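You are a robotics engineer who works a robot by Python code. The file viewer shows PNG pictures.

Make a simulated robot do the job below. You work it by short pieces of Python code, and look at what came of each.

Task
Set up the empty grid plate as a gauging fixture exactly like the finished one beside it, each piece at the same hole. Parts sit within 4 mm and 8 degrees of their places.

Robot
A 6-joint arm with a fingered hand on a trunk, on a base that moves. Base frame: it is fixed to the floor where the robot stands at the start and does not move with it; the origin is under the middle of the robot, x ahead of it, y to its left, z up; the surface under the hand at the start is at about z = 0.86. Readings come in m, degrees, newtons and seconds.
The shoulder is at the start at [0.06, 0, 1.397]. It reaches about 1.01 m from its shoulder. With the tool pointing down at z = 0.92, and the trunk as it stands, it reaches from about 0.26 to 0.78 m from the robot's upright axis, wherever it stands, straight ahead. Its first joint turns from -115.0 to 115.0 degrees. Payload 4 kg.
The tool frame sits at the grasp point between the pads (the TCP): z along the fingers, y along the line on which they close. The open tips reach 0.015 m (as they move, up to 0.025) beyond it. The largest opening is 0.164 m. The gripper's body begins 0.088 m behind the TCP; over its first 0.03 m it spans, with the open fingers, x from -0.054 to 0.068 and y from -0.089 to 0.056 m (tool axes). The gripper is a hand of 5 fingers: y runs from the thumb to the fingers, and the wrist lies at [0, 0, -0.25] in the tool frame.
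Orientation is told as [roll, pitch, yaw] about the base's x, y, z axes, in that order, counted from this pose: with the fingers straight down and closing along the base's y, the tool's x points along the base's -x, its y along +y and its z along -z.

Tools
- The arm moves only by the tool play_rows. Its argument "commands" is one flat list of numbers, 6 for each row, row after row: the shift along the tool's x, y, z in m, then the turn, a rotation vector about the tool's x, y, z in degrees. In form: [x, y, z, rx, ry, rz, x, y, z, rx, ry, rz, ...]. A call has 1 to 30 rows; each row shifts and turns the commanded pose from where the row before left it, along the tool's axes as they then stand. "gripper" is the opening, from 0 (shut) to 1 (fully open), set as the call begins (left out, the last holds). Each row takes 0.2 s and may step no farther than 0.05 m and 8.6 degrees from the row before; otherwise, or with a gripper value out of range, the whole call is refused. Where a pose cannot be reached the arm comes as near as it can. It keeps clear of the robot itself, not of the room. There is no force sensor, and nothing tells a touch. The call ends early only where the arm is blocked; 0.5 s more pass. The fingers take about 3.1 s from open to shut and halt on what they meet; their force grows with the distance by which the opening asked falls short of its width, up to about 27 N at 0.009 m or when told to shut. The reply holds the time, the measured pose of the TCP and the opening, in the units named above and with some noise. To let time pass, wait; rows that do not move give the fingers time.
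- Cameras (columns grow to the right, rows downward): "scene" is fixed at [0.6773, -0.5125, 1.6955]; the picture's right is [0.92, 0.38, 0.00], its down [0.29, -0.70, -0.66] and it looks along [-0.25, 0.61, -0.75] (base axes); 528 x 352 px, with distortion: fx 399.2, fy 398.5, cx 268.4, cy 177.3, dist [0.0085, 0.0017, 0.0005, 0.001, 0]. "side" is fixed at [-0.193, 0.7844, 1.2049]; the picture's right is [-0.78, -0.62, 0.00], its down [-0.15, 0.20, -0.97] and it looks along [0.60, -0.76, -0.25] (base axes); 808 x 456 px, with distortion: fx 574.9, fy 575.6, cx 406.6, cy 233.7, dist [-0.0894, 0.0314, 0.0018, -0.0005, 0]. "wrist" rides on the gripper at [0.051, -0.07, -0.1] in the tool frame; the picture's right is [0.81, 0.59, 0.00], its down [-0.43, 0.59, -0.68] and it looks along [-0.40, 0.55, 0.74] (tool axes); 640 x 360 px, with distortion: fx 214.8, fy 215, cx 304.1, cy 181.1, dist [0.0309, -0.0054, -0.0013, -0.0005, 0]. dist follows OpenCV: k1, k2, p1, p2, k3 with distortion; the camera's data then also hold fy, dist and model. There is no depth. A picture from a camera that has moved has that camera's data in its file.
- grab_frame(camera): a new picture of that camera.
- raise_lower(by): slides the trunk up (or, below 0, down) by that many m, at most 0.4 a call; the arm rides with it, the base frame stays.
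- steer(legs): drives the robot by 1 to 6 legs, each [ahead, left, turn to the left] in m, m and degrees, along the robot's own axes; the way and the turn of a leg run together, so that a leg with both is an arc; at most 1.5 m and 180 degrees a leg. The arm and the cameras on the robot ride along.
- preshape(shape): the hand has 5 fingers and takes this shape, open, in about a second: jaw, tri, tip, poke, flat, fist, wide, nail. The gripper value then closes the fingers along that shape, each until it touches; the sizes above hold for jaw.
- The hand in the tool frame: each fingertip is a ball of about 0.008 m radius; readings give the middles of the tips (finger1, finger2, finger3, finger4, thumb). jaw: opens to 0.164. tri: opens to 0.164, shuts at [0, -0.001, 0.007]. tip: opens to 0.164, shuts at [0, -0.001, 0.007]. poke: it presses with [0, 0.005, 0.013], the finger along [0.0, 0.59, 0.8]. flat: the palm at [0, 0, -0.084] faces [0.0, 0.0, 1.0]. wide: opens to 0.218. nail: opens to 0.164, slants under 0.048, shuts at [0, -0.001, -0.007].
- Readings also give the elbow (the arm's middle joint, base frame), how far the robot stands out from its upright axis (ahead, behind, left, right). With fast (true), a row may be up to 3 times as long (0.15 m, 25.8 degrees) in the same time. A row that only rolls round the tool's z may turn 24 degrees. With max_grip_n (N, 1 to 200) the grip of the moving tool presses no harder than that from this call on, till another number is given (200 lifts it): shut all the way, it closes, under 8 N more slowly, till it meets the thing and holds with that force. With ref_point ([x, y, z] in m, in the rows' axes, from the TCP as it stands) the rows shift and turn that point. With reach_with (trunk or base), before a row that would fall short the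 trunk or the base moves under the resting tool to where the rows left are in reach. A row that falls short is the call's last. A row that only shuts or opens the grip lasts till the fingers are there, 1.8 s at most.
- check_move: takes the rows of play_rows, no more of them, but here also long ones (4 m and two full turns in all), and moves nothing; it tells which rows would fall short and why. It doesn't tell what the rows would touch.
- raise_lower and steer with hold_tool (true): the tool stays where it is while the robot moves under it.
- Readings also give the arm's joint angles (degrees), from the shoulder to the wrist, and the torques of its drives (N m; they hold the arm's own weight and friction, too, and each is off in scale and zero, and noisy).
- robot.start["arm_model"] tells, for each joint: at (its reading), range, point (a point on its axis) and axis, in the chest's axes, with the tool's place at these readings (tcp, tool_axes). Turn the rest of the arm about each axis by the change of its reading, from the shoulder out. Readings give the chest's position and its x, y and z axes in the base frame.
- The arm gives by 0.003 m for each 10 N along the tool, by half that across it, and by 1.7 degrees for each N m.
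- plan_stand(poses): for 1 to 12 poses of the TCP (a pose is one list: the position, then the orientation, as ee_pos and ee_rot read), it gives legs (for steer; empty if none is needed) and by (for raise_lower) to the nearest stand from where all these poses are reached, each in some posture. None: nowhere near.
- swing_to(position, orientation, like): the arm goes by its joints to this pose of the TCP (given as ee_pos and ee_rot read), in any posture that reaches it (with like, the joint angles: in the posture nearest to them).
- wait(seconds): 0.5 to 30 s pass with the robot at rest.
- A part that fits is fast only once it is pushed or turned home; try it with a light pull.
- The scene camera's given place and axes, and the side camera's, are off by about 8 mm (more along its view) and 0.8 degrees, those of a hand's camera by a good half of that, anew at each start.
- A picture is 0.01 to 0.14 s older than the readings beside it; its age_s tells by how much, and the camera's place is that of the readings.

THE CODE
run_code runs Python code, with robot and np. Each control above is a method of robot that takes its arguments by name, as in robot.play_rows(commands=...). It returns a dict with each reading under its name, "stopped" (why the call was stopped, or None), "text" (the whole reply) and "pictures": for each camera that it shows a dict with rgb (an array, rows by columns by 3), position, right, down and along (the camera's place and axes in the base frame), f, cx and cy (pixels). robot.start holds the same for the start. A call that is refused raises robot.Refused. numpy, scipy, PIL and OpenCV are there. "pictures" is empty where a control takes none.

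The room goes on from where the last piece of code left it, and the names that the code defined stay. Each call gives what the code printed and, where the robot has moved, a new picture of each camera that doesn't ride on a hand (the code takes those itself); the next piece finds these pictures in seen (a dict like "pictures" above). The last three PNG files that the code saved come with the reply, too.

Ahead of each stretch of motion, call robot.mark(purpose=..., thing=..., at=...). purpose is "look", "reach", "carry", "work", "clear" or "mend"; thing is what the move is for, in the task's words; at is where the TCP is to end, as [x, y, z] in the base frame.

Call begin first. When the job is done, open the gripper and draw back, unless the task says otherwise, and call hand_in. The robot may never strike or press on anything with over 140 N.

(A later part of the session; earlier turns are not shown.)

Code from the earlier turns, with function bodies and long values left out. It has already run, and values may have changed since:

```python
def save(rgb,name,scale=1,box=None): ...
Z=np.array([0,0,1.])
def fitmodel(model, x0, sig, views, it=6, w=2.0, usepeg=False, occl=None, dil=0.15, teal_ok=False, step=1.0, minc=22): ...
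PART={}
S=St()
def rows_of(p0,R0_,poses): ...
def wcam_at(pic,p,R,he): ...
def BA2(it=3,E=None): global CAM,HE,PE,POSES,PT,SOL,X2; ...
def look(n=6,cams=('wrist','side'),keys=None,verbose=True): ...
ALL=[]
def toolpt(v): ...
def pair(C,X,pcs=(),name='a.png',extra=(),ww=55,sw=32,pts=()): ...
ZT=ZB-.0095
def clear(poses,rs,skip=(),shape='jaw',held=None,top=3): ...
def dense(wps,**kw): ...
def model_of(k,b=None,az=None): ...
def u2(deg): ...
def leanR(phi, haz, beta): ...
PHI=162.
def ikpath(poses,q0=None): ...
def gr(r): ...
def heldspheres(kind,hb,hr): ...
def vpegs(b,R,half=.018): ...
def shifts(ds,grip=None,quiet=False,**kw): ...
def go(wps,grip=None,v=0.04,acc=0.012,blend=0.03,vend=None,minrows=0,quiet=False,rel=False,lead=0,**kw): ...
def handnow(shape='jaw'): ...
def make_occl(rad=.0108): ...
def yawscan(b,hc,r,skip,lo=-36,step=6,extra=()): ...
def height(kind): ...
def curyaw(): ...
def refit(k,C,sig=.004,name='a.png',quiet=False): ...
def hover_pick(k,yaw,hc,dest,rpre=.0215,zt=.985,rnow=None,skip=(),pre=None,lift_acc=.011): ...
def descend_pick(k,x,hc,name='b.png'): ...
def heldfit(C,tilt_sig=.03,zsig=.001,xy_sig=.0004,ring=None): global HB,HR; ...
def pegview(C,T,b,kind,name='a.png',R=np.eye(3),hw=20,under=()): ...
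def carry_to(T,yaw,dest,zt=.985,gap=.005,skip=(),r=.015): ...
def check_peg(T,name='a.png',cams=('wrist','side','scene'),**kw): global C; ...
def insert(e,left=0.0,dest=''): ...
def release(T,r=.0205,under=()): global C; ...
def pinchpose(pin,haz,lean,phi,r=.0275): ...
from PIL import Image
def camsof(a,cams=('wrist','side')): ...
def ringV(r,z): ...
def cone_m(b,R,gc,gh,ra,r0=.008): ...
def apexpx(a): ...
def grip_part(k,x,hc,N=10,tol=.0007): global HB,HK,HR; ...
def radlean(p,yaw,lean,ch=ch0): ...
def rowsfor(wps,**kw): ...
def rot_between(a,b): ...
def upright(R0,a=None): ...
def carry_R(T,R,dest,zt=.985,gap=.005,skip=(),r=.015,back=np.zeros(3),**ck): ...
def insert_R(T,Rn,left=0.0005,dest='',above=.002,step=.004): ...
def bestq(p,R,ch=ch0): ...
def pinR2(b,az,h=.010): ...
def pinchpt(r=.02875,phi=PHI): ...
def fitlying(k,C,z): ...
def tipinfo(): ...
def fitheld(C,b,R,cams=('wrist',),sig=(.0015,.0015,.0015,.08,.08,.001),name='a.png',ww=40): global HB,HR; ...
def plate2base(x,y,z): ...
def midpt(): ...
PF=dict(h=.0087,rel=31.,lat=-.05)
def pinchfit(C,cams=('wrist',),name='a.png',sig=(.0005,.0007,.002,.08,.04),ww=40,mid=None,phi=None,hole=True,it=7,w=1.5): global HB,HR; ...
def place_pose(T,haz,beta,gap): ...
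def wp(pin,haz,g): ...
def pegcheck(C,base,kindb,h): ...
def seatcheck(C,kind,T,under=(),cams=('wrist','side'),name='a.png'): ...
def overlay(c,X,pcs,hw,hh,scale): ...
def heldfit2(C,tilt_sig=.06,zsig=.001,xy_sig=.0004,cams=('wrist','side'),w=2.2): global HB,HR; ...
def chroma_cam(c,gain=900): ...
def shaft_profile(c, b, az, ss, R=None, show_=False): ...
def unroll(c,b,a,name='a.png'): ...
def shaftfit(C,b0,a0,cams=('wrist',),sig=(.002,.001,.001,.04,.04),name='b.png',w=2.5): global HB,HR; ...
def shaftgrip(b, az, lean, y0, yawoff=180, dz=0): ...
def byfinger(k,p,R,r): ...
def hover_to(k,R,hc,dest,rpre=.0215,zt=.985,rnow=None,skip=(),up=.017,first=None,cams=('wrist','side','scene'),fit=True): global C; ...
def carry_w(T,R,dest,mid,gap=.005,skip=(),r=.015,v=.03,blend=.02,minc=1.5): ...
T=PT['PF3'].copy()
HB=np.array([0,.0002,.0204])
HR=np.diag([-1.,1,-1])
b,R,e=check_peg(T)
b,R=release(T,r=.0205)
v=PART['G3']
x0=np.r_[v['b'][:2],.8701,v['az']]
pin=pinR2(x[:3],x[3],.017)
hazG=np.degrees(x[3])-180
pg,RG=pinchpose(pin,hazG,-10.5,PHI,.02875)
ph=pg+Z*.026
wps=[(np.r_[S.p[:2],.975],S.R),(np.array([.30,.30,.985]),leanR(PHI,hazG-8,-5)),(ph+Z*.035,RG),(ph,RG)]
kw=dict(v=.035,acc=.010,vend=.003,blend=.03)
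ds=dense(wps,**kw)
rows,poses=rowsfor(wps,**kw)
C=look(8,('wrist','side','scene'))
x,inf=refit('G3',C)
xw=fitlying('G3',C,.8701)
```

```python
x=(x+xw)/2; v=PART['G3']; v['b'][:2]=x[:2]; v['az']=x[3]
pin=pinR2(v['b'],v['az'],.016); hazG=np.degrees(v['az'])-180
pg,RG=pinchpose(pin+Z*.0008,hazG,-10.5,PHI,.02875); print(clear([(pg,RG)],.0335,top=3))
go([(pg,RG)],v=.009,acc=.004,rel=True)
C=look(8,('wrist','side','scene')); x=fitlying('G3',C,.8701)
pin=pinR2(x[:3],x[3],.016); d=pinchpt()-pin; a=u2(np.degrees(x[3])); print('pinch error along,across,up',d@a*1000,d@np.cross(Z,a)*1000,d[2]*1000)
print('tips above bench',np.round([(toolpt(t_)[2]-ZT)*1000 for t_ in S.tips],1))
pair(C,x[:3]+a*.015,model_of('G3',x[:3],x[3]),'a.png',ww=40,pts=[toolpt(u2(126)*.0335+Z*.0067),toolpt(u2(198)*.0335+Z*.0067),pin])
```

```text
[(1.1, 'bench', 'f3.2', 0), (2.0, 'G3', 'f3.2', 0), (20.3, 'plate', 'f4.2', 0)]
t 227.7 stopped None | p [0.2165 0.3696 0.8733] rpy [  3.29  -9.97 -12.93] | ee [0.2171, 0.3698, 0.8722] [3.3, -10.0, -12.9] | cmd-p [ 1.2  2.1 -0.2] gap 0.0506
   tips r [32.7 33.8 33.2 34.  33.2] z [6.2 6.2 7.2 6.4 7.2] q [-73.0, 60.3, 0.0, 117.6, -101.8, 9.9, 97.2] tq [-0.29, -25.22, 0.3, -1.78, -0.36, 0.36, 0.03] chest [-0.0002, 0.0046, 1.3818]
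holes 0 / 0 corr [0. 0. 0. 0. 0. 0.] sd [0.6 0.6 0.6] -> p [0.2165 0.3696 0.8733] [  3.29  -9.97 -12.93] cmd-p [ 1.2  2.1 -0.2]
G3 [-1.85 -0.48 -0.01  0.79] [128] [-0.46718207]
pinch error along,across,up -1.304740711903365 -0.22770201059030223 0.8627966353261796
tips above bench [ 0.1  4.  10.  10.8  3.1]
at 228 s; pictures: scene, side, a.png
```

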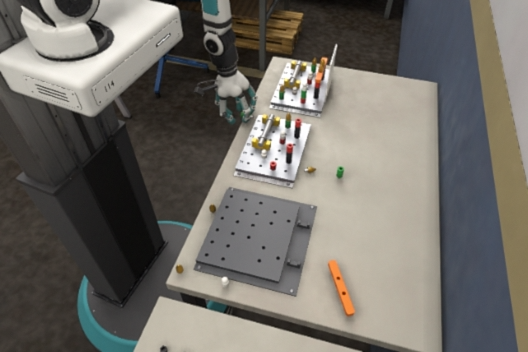

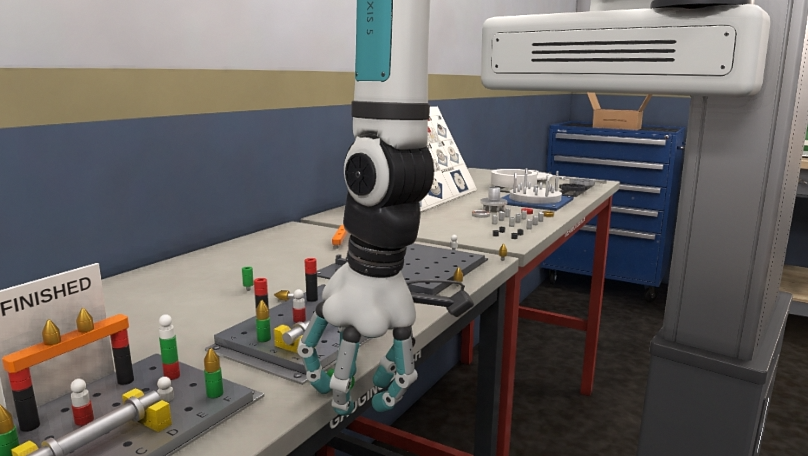

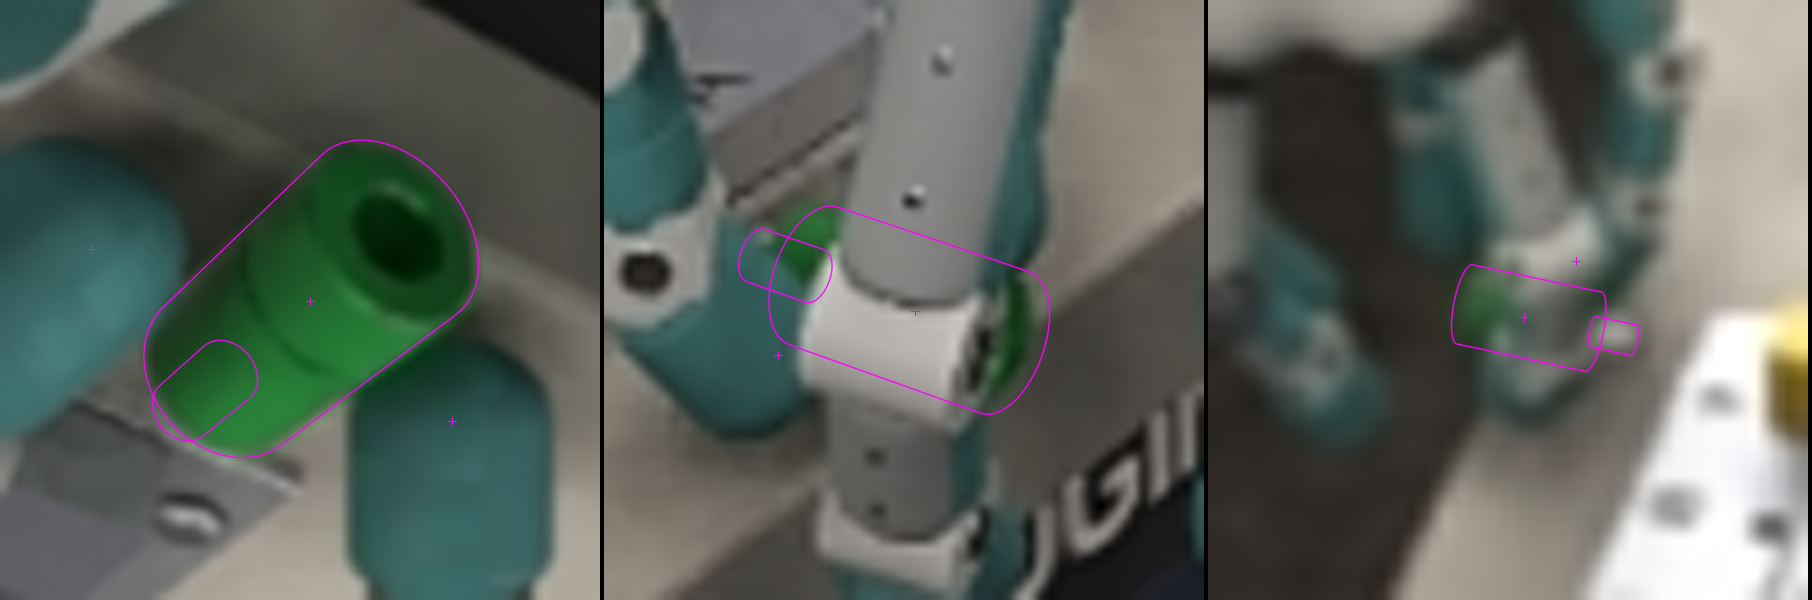

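```python
def rawcam(a):
    p,R=a['meas']; return wcam_at(a['pics']['wrist'],p,R,HE)
vs=[rawcam(ALL[-2]),rawcam(ALL[-1])]
x2,inf=fitmodel(lambda x:model_of('G3',x[:3],x[3]),x,[.003,.003,.003,.05],vs,w=2,step=.7,it=7,teal_ok=False,minc=18)
print(((x2-x)*[1000,1000,1000,57.3]).round(2),inf['n'],(inf['sd']*1000).round(2),inf['dil'])
pin2=x2[:3]+u2(np.degrees(x2[3]))*.016; d=pinchpt()-pin2; print('pinch error along,across,up',d@a*1000,d@np.cross(Z,a)*1000,d[2]*1000)
tp=[toolpt(t_) for t_ in S.tips]
sph=[('t',t_+.008*np.array([[np.cos(u_)*np.cos(v_),np.sin(u_)*np.cos(v_),np.sin(v_)] for u_ in np.linspace(0,6.28,24) for v_ in np.linspace(-1.57,1.57,13)])) for t_ in tp]
Image.fromarray(overlay(C['side'],S.p,sph,55,40,10)).save('a.png')
```

```text
[ 1.27  0.41 -1.01 -0.69] [160, 125] [0.19 0.11 0.18 2.34] [-0.37501349 -0.30944361]
pinch error along,across,up 0.007441098225014854 0.23902673712176845 1.8815573432702237
at 228 s; pictures: a.png
```

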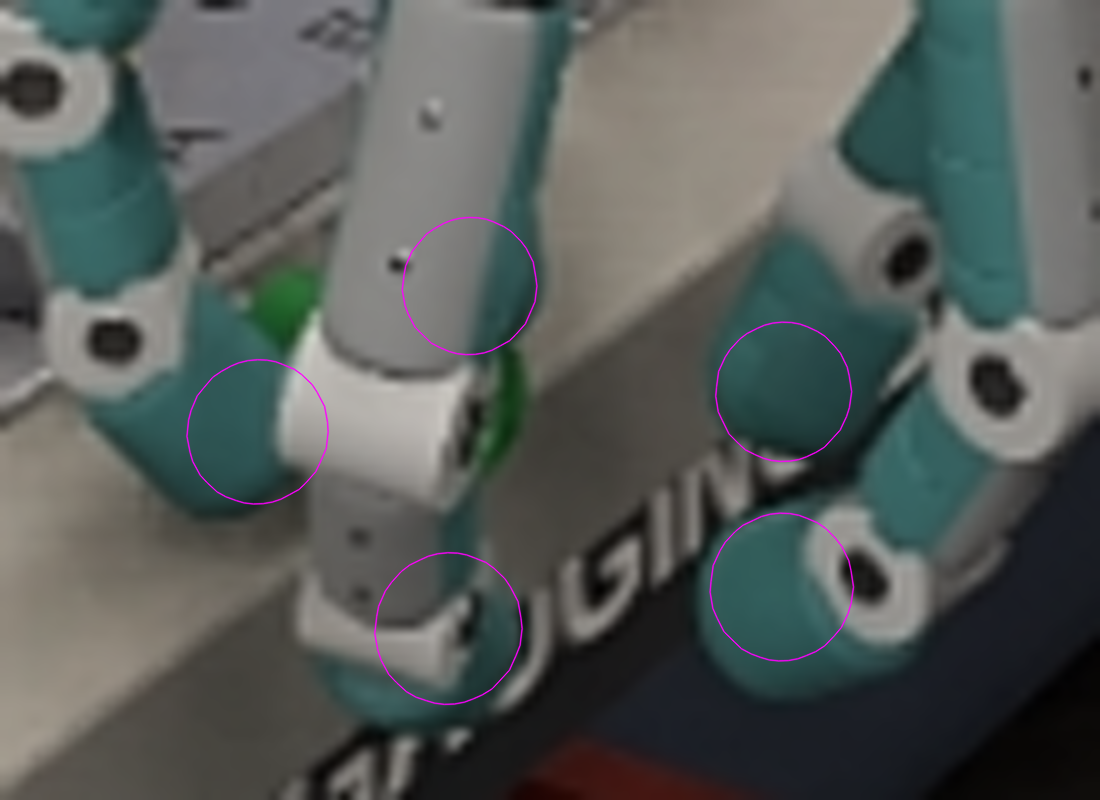

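```python
shifts([-Z*.0013-np.cross(Z,a)*.0002]+[np.zeros(3)]*4,grip=gr(.0245),max_grip_n=8); tipinfo()
HK='G3'; PF.update(h=.016,rel=-10.5,lat=0.)
C=look(8,('wrist','side','scene')); b,R=pinchfit(C,name='b.png',sig=(.001,.001,.002,.04,.04))
assert 30<np.linalg.norm(np.array(S.tips[2])-S.tips[3])*1000<35
robot.mark(purpose='carry',thing='green standoff to F3',at=[float(a_) for a_ in PT['PF3']+Z*.056])
shifts([np.zeros(3),-a*.002+Z*.001,-a*.002+Z*.003,-a*.002+Z*.004,-a*.002+Z*.004]); tipinfo()
C=look(8,('wrist','side','scene')); b,R=pinchfit(C,sig=(.001,.001,.002,.06,.05)); print('axis above bench',(b[2]-ZT)*1000)
```

```text
t 229.1 stopped None | p [0.2182 0.3693 0.8729] rpy [  3.25 -10.03 -12.93] | ee [0.2184, 0.3697, 0.8725] [3.3, -10.0, -12.9] | cmd-p [-0.5  2.6 -1.1] gap 0.0337
   tips r [14.4 14.8 19.6 19.9 16.7] z [1.  2.3 3.  3.9 3. ] q [-73.0, 60.6, 0.0, 117.5, -102.3, 9.9, 97.7] tq [0.33, -25.92, 0.03, -1.82, -0.44, 0.3, 0.1] chest [-0.0002, 0.0046, 1.3817]
r [14.4 14.8 19.6 19.9 16.7] daz [ -1.  -2. -10.  12.   0.] sep34 29.0 mid [-12.8   3.8   3.4]
holes 2 / 2 corr [-0.1  0.5 -0.5  0.3  0.6  0.2] sd [0.55 0.22 0.34] -> p [0.2181 0.3697 0.8725] [  3.26  -9.99 -12.92] cmd-p [-0.5  2.2 -0.7]
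pinchfit off [ 0.22 -0.49] h 14.3 rel -12.6 lat -0.3 deg world axis [-0.995 -0.087  0.037] [59] [ 0.6  0.7  1.3 32.5 26.4] [0.02]
Traceback (most recent call last):
  File "code149", line 4, in <module>
    assert 30<np.linalg.norm(np.array(S.tips[2])-S.tips[3])*1000<35
           ^^^^^^^^^^^^^^^^^^^^^^^^^^^^^^^^^^^^^^^^^^^^^^^^^^^^^^^^
AssertionError
at 229 s; pictures: scene, side, b.png
```

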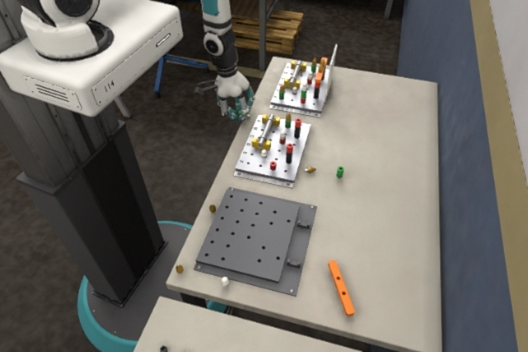

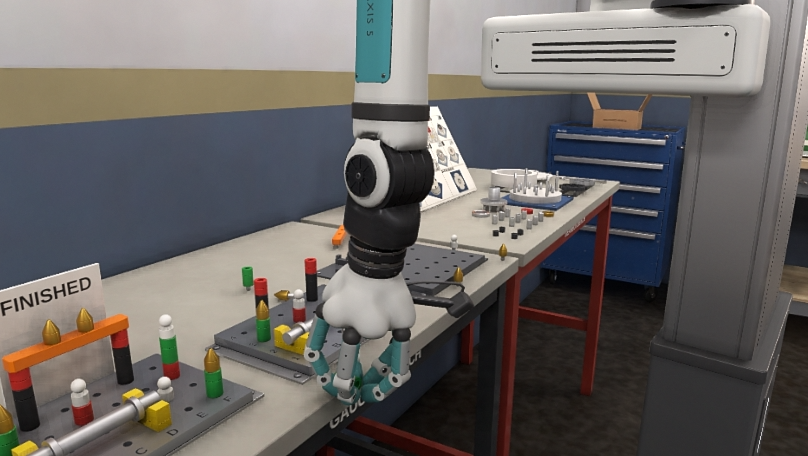

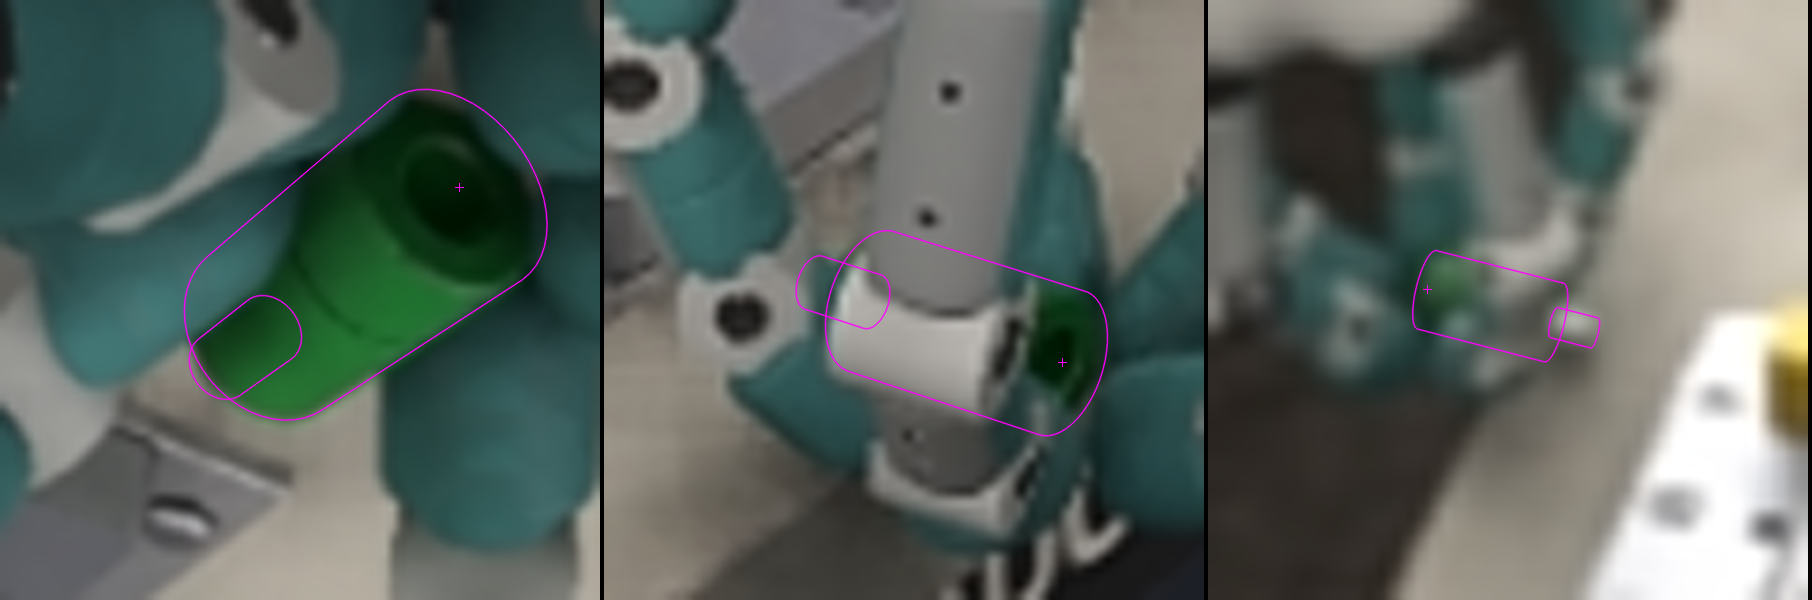

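```python
print(np.round(np.array(S.tips)*1000,1),'tips above bench',np.round([(toolpt(t_)[2]-ZT)*1000 for t_ in S.tips],1))
robot.mark(purpose='carry',thing='green standoff to F3',at=[float(a_) for a_ in PT['PF3']+Z*.056])
shifts([-a*.002+Z*.003,-a*.005+Z*.004,-a*.006+Z*.003,-a*.004+Z*.002]); tipinfo(); print(np.round(np.array(S.tips)*1000,1))
C=look(8,('wrist','side','scene')); PF['h']=.0145; b,R=pinchfit(C,sig=(.001,.001,.002,.06,.05)); print('axis above bench',(b[2]-ZT)*1000)
save(C['wrist']['rgb'],'c.png',2)
```

```text
[[ 13.6  -4.7   1. ]
 [  9.1  11.7   2.3]
 [ -8.5  17.7   3. ]
 [-17.2 -10.    3.9]
 [  0.  -16.7   3. ]] tips above bench [ 7.7  8.1 10.8  9.9  7.4]
t 230.4 stopped None | p [0.234  0.3713 0.8841] rpy [  3.31  -9.91 -12.96] | ee [0.2333, 0.3717, 0.8833] [3.3, -9.9, -12.9] | cmd-p [ 0.5  2.5 -0.3] gap 0.0326
   tips r [24.2 23.9 26.  25.9 23.4] z [6.2 6.5 7.4 7.2 7.2] q [-70.7, 58.8, 0.0, 117.5, -94.5, 9.5, 87.6] tq [0.67, -24.92, 0.13, -2.31, -0.42, 0.54, 0.01] chest [-0.0001, 0.0046, 1.3818]
r [24.2 23.9 26.  25.9 23.4] daz [-1.  2.  1.  1. -0.] sep34 30.7 mid [-20.    6.2   7.3]
[[ 22.8  -8.    6.2]
 [ 13.5  19.7   6.5]
 [-15.5  20.9   7.4]
 [-24.5  -8.4   7.2]
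 [ -0.1 -23.4   7.2]]
holes 2 / 2 corr [ 0.5  0.9  0.1 -3.2 -0.2  1.4] sd [0.29 0.27 0.22] -> p [0.2345 0.3721 0.8841] [  3.13  -9.96 -12.85] cmd-p [ 0.   1.7 -0.4]
pinchfit off [0.06 0.02] h 14.7 rel -8.4 lat -0.4 deg world axis [-0.996 -0.087 -0.035] [134] [0.4 0.7 0.8 8.2 5.3] [-0.48]
axis above bench 20.076842552798514
at 230 s; pictures: scene, side, a.png, c.png
```

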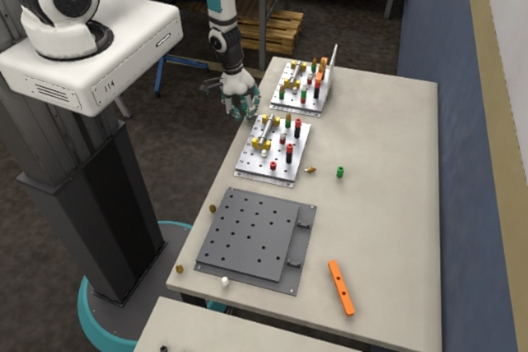

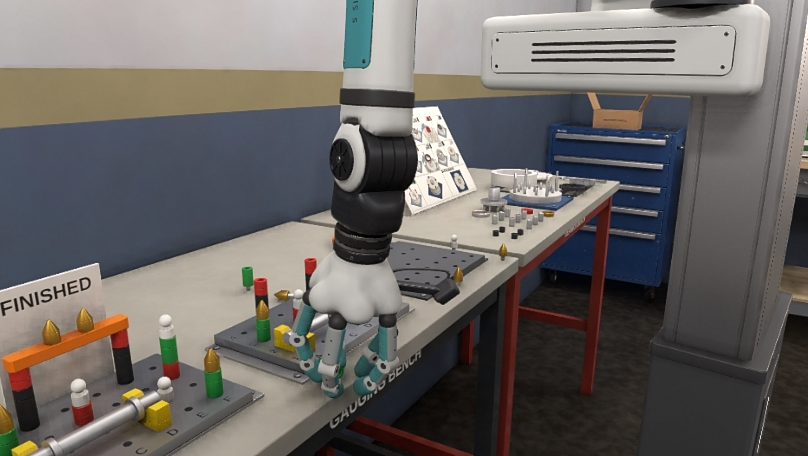

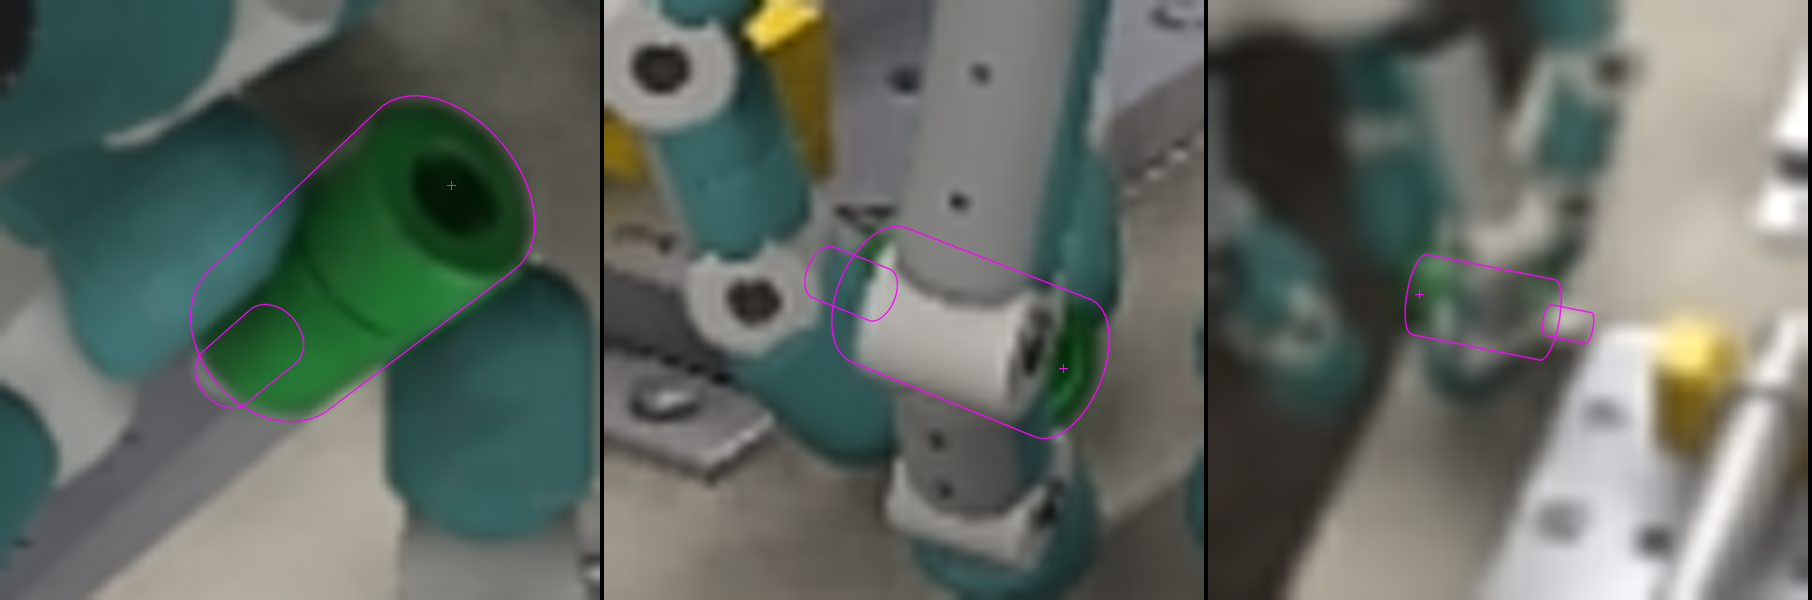

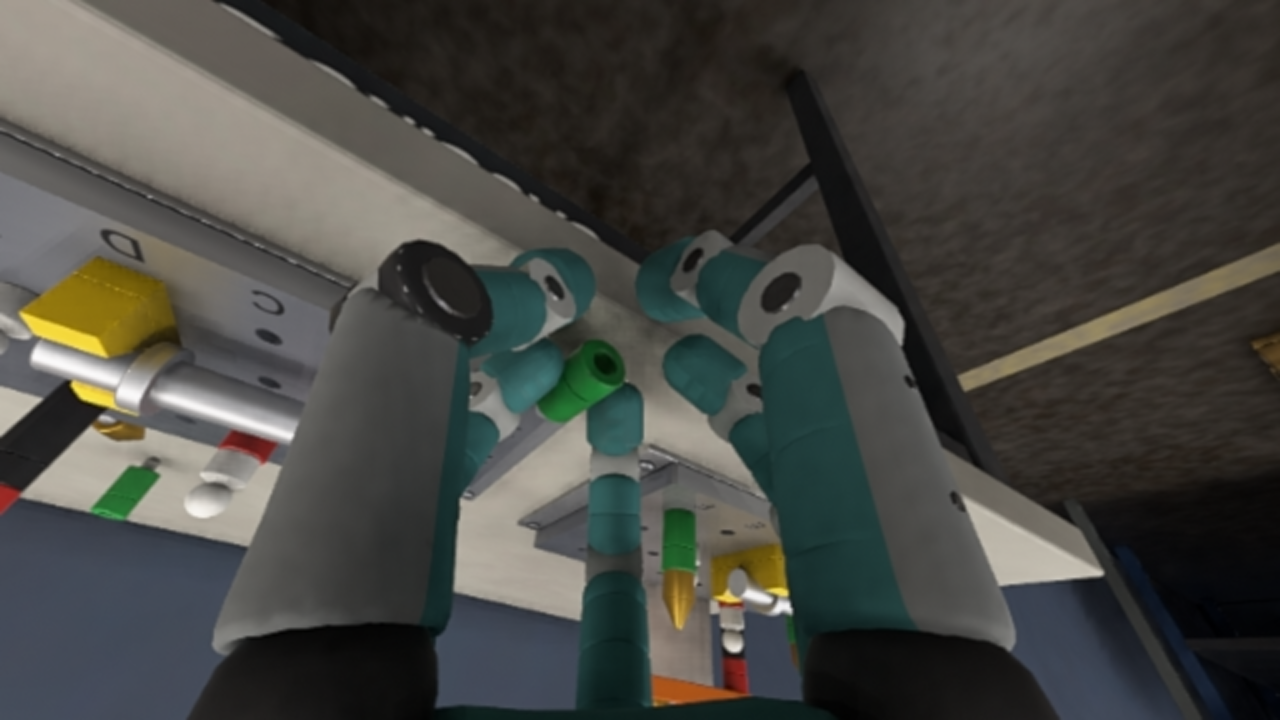

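```python
TF3=PT['PF3']+Z*.02; T=TF3.copy()
pp,RP_=place_pose(T,-85,79.3,.008); print(RP_@HR[:,2])
pc=HB+HR[:,2]*PF['h']; pw=toolpt(pc); pe=pp+RP_@pc
wps=[wp(np.r_[pw[:2]+[.012,-.004],.965],hazG-4,-5),wp([.33,.265,.99],-42,32),wp(np.r_[pe[:2]-[.005,0],.975],-80,72),(pp+Z*.016,RP_),(pp,RP_)]
kw=dict(v=.033,acc=.008,vend=.003,blend=.025)
ds=dense(wps,**kw); hs=heldspheres('green',HB,HR); print(clear(ds[3:],.025,skip=['G3'],held=hs,top=6))
rows,poses=rowsfor(wps,**kw); print(len(poses)); print(np.round(ikpath(poses),0))
pin_=pp-Z*.0155
for r_,up in ((.0245,0),(.035,.003),(.044,.008)): print(r_,clear([(pin_+Z*up,RP_)],r_,skip=['G3'],top=4))
print(robot.check_move(commands=(rows+rows_of(pp,RP_,[(pin_,RP_)]))[:180])['text'][:300])
```

```text
[-0.00304076  0.03970838  0.99920668]
[(7.9, 'R1', 'held', 88), (8.7, 'plate', 'held', 0), (14.6, 'bench', 'f2.2', 0), (19.2, 'flange', 'held', 0), (19.6, 'R2', 'f2.2', 88), (22.1, 'V1', 'held', 4)]
23
[[-70.  58. 118. -90.   9.  82.   0.]
 [-69.  55. 119. -78.   8.  70.   0.]
 [-68.  51. 121. -56.   8.  48.   0.]
 [-66.  47. 122. -29.  10.  21.   0.]
 [-62.  44. 123.  -5.  11.  -2.   0.]
 [-57.  43. 124.  19.  13. -26.   0.]
 [-51.  42. 125.  35.  16. -40.   0.]
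 [-46.  42. 125.  43.  21. -48.   0.]
 [-40.  43. 124.  48.  26. -52.   0.]
 [-35.  43. 124.  51.  31. -53.   0.]
 [-29.  44. 123.  53.  36. -53.   0.]
 [-24.  46. 122.  56.  40. -56.   0.]
 [-18.  48. 122.  61.  45. -62.   0.]
 [-13.  52. 120.  64.  49. -66.   0.]
 [ -8.  55. 119.  67.  54. -69.   0.]
 [ -3.  59. 116.  69.  60. -70.   0.]
 [  1.  62. 114.  70.  65. -71.   0.]
 [  5.  66. 112.  72.  70. -71.   0.]
 [  7.  70. 109.  74.  74. -72.   0.]
 [  9.  75. 106.  76.  77. -74.   0.]
 [  9.  79. 103.  76.  79. -74.   0.]
 [  9.  80. 102.  76.  79. -74.   0.]
 [  9.  80. 102.  76.  79. -74.   0.]]
0.0245 [(7.2, 'R1', 'f4.2', 0), (14.7, 'R2', 'f2.2', 0), (15.0, 'plate', 'f4.1', 0), (20.9, 'tray', 'palm', 0)]
0.035 [(7.2, 'R1', 'f4.2', 0), (11.4, 'plate', 'f4.1', 0), (13.7, 'R2', 'f2.2', 0), (22.2, 'K2', 'f3.2', 0)]
0.044 [(10.3, 'R1', 'f4.2', 0), (10.9, 'plate', 'f4.2', 0), (17.7, 'R2', 'f2.2', 0), (22.2, 'K2', 'f3.2', 0)]
every row is in reach
fingertips at the last pose, as now bent (base frame): [[0.408, 0.199, 0.957], [0.432, 0.198, 0.94], [0.425, 0.193, 0.913], [0.395, 0.191, 0.913], [0.386, 0.195, 0.94]]
at 230 s; pictures: scene, side
```

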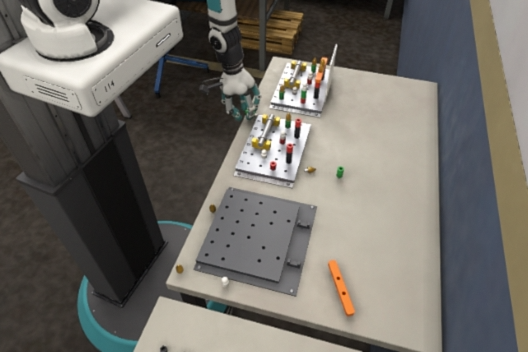

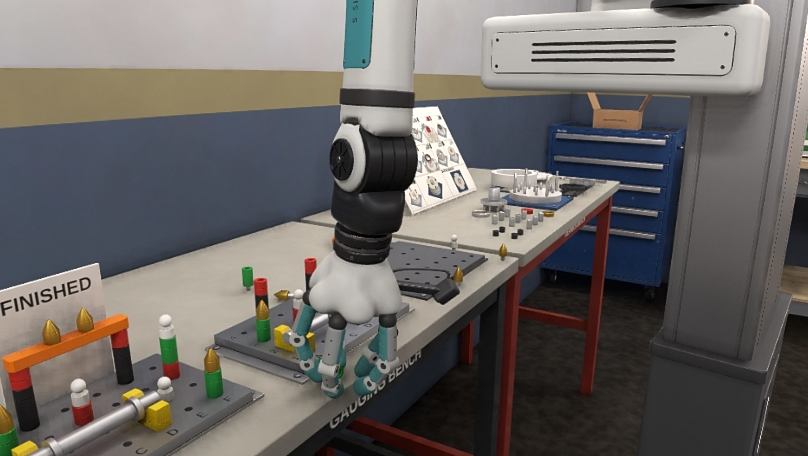

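```python
import time, inspect
robot.mark(purpose='carry', thing='green standoff onto the red one at F3', at=[float(a) for a in pp])
go(wps,**kw); tipinfo()
C=look(8,('wrist','side','scene')); b,R,Tk,e=pegcheck(C,PT['PF3'],'red',.02)
print(np.degrees(R[:2,2]).round(1))
```

```text
t 236.3 stopped None | p [0.41   0.1876 0.9493] rpy [ -58.07   69.66 -144.87] | ee [0.4105, 0.1881, 0.9493] [-58.0, 69.7, -144.7] | cmd-p [1.5 3.5 1.1] gap 0.032
   tips r [24.2 23.9 24.6 24.6 23.4] z [6.2 6.5 6.5 6.5 7.2] q [8.8, 80.4, 0.0, 102.4, 76.9, 78.8, -75.4] tq [-0.06, -26.33, -0.14, -0.44, -0.41, 1.91, 0.06] chest [0.003, 0.0003, 1.3815]
r [24.2 23.9 24.6 24.6 23.4] daz [-1.  2. -3.  1. -0.] sep34 30.3 mid [-18.3   6.4   6.5]
holes 1 / 1 corr [ 1.2  0.3  0.8  0.9 -0.6 -0.7] sd [0.39 0.59 0.57] -> p [0.4112 0.1878 0.9501] [ -58.14   69.72 -144.98] cmd-p [0.3 3.3 0.4]
pinchfit off [ 0.16 -1.18] h 16.2 rel -8.6 lat -1.0 deg world axis [0.005 0.034 0.999] [120, 62] [0.1 0.1 0.1 6.4 2.9] [-0.22  0.03]
lower top [-0.14 -0.07 -0.28] [50, 48] tip-hole [0.32 0.15 7.51]
[0.3 1.9]
at 236 s; pictures: scene, side, a.png
```

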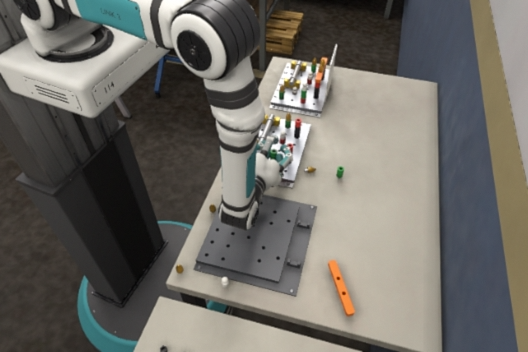

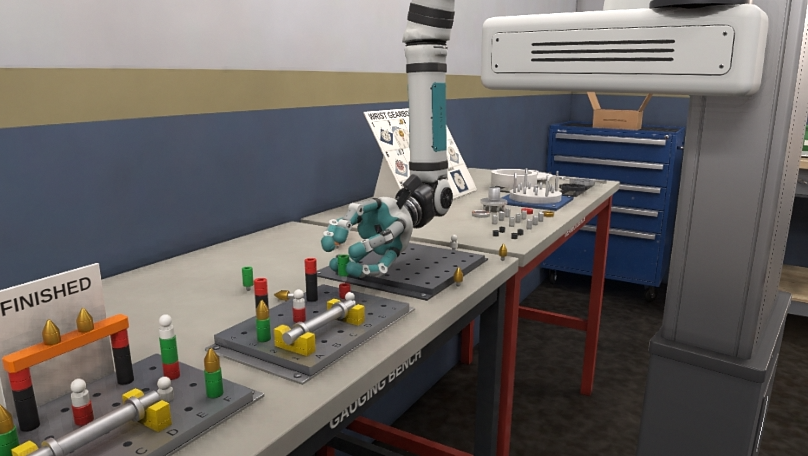

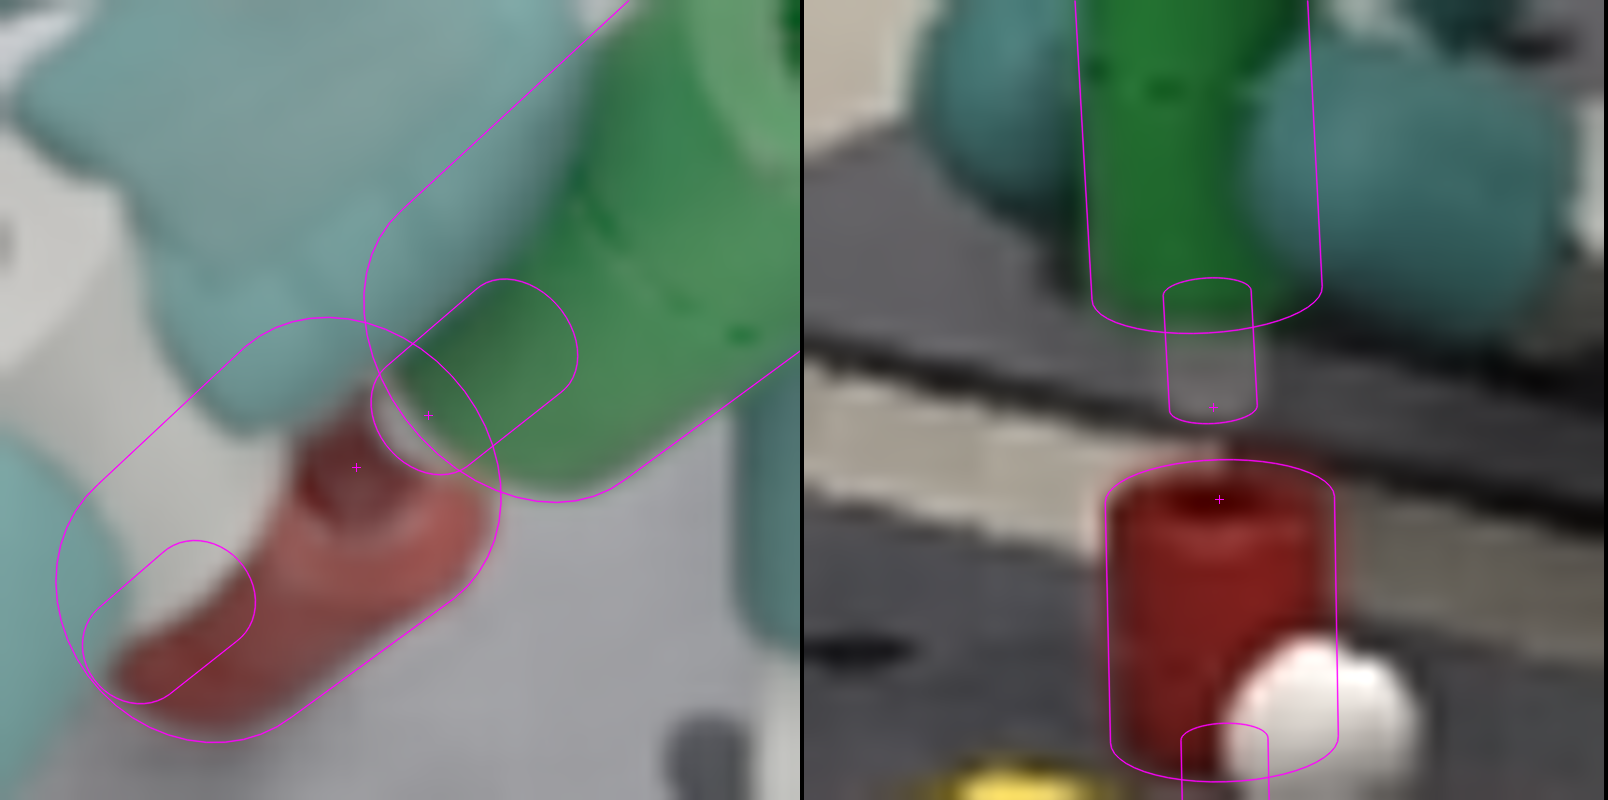

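```python
d=np.array([-e[0],-e[1],-(e[2]-.0018)])
shifts([d*.6,d*.4]); tipinfo()
C=look(8,('wrist','side')); b,R,Tk,e=pegcheck(C,PT['PF3'],'red',.02)
print(np.degrees(R[:2,2]).round(1))
```

```text
t 237.2 stopped None | p [0.4106 0.1878 0.9452] rpy [ -58.06   69.64 -144.83] | ee [0.4112, 0.189, 0.9445] [-58.0, 69.7, -144.7] | cmd-p [ 0.6  3.1 -0.4] gap 0.0326
   tips r [24.2 23.9 24.6 24.6 23.4] z [6.2 6.5 6.1 6.5 7.2] q [8.7, 81.2, 0.0, 101.6, 77.0, 78.8, -75.4] tq [-0.53, -25.86, 0.05, -0.98, -0.39, 1.93, 0.08] chest [0.0029, 0.0003, 1.3815]
r [24.2 23.9 24.6 24.6 23.4] daz [-1.  2. -1.  1. -0.] sep34 29.6 mid [-18.6   6.1   6.3]
holes 2 / 2 corr [ 0.8  0.7  0.2  0.4 -0.8 -1.1] sd [0.36 0.63 0.45] -> p [0.4114 0.1885 0.9454] [ -58.04   69.7  -144.87] cmd-p [-0.2  2.4 -0.6]
pinchfit off [ 0.47 -0.54] h 15.6 rel -10.8 lat -1.0 deg world axis [ 0.008 -0.003  1.   ] [122, 53] [0.1 0.1 0.1 6.3 3. ] [-0.02 -0.04]
lower top [-0.1  -0.03 -0.78] [32, 51] tip-hole [0.15 0.81 3.62]
[ 0.5 -0.2]
at 237 s; pictures: scene, side, a.png
```

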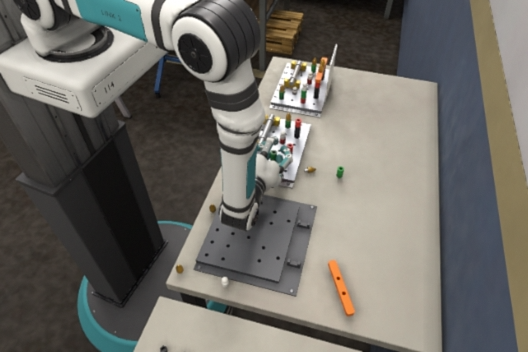

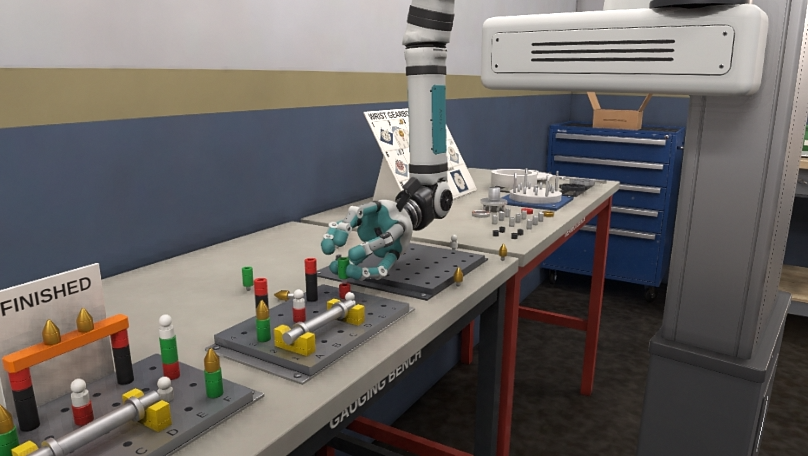

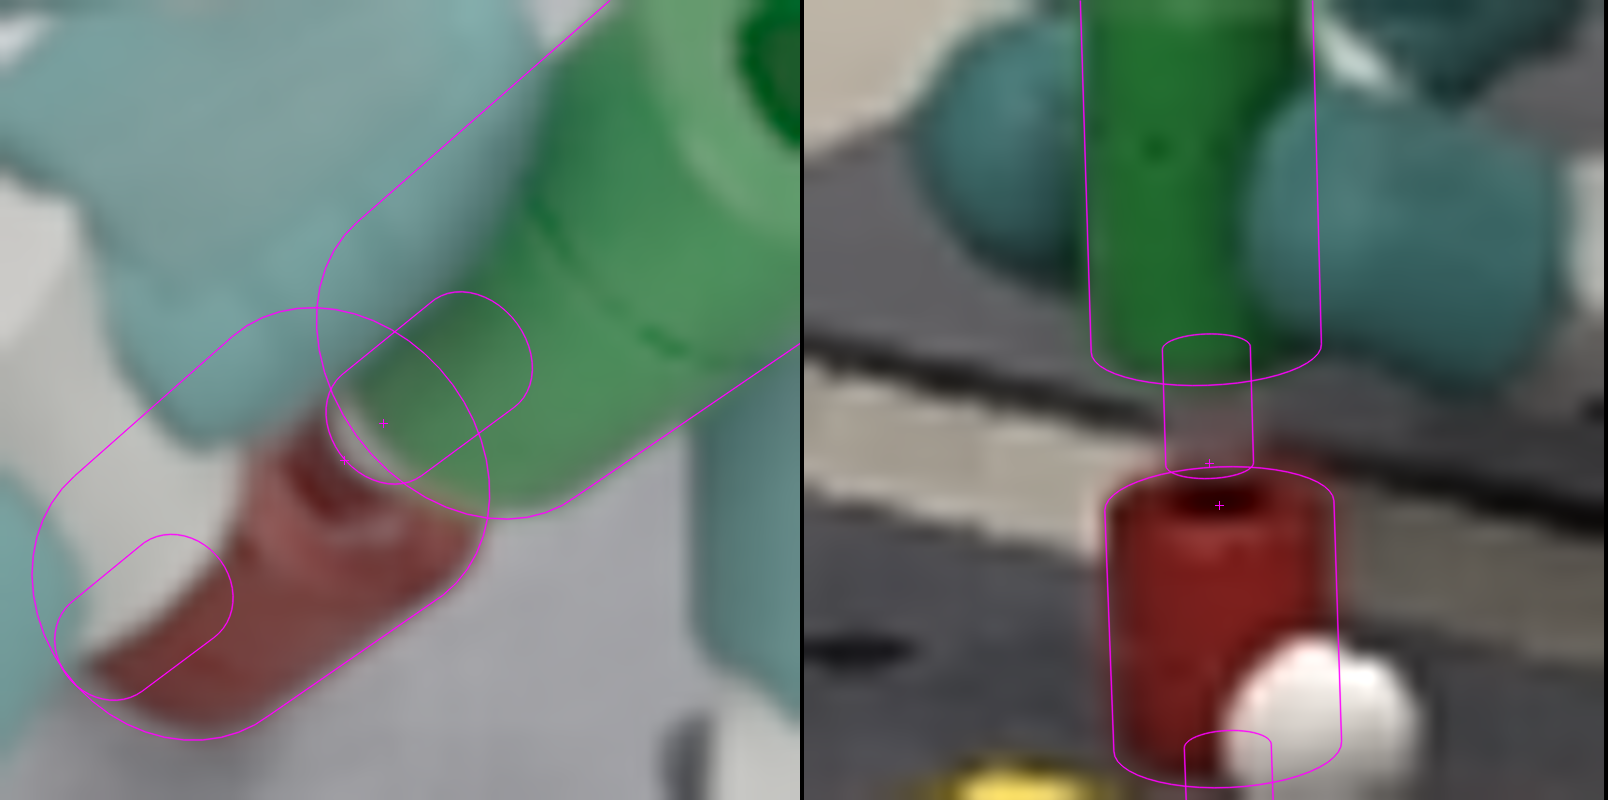

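```python
shifts([[-.00025,-.0006,-.002],[0,0,-.003],[0,0,-.003],[0,0,-.0025]]); tipinfo()
C=look(8,('wrist','side')); b,R,Tk,e=pegcheck(C,PT['PF3'],'red',.02)
print(np.degrees(R[:2,2]).round(1))
```

```text
t 238.5 stopped None | p [0.4093 0.1878 0.9363] rpy [ -58.28   69.73 -145.11] | ee [0.4092, 0.188, 0.9359] [-58.1, 69.8, -144.9] | cmd-p [ 1.5  2.5 -2. ] gap 0.0316
   tips r [24.2 23.9 21.7 21.7 23.4] z [6.2 6.5 5.8 5.9 7.2] q [8.9, 82.7, 0.0, 100.3, 76.9, 78.8, -75.6] tq [-0.44, -24.56, 0.01, -1.21, -0.42, 1.09, 0.11] chest [0.0028, 0.0003, 1.3814]
r [24.2 23.9 21.7 21.7 23.4] daz [-1.  2.  4. -1. -0.] sep34 24.1 mid [-17.3   5.1   5.8]
holes 1 / 3 corr [ 0.5 -3.1  0.   1.  -0.7 -1.4] sd [0.29 0.57 0.46] -> p [0.4098 0.1847 0.9363] [ -58.34   69.8  -145.25] cmd-p [ 1.   5.6 -2.1]
pinchfit off [-0.73 -1.91] h 12.0 rel -9.9 lat -3.2 deg world axis [0.045 0.012 0.999] [119, 34] [0.1 0.1 0.1 4.6 5.4] [0.1  0.17]
lower top [ 0.49 -0.73 -1.6 ] [14, 47] tip-hole [-1.66 -1.24  0.76]
[2.6 0.7]
at 239 s; pictures: scene, side, a.png
```

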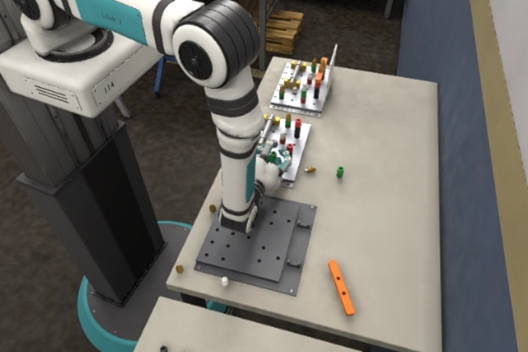

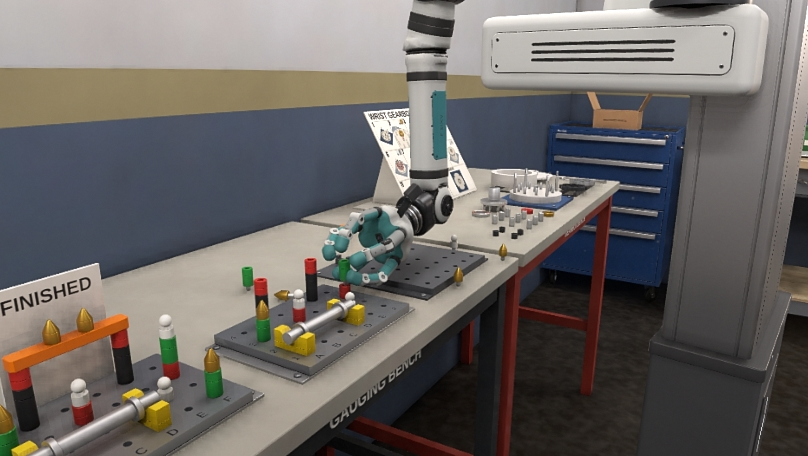

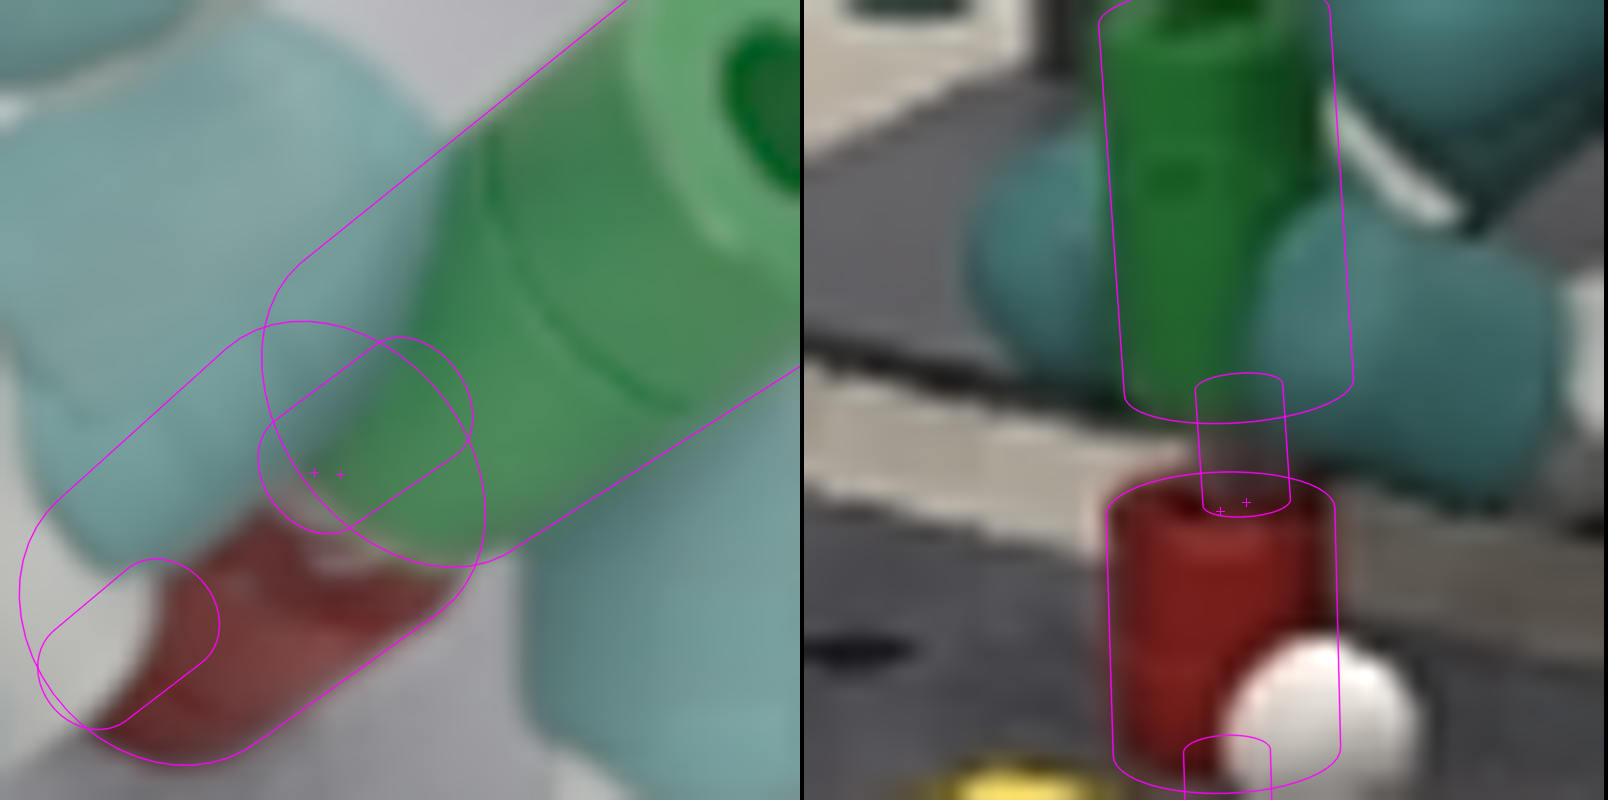

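```python
robot.mark(purpose='mend', thing='green standoff onto the red one at F3', at=[0.411,0.188,0.944])
shifts([[.0002,.0002,.003],[.0002,.0002,.003],[0,0,.0025]]); tipinfo()
C=look(8,('wrist','side')); b,R,Tk,e=pegcheck(C,PT['PF3'],'red',.02)
print(np.degrees(R[:2,2]).round(1))
```

```text
t 240.3 stopped None | p [0.4096 0.188  0.943 ] rpy [ -57.96   69.66 -144.84] | ee [0.4101, 0.1884, 0.9425] [-57.9, 69.7, -144.8] | cmd-p [ 1.7  2.8 -0.2] gap 0.0329
   tips r [24.2 23.9 24.5 25.  23.4] z [6.2 6.5 6.1 5.7 7.2] q [8.8, 81.5, 0.0, 101.5, 77.0, 78.7, -75.5] tq [-0.1, -25.35, 0.13, -0.93, -0.47, 2.08, 0.08] chest [0.0029, 0.0003, 1.3815]
r [24.2 23.9 24.5 25.  23.4] daz [-1.  2.  4. -4. -0.] sep34 26.2 mid [-20.    6.3   5.9]
holes 3 / 3 corr [ 0.6  1.  -0.2  0.2 -0.4 -5.1] sd [0.54 0.63 0.51] -> p [0.4102 0.1889 0.9428] [ -57.95   69.69 -145.12] cmd-p [ 1.1  1.8 -0.1]
pinchfit off [-3.79 -0.42] h 12.0 rel -11.2 lat -2.3 deg world axis [ 0.03  -0.008  1.   ] [0, 6] [ 1.7  1.1  0.8 63.1 53.2] [0.   0.04]
lower top [-0.4  -0.14 -0.3 ] [47, 49] tip-hole [3.19 1.03 2.97]
[ 1.7 -0.4]
at 241 s; pictures: scene, side, a.png
```

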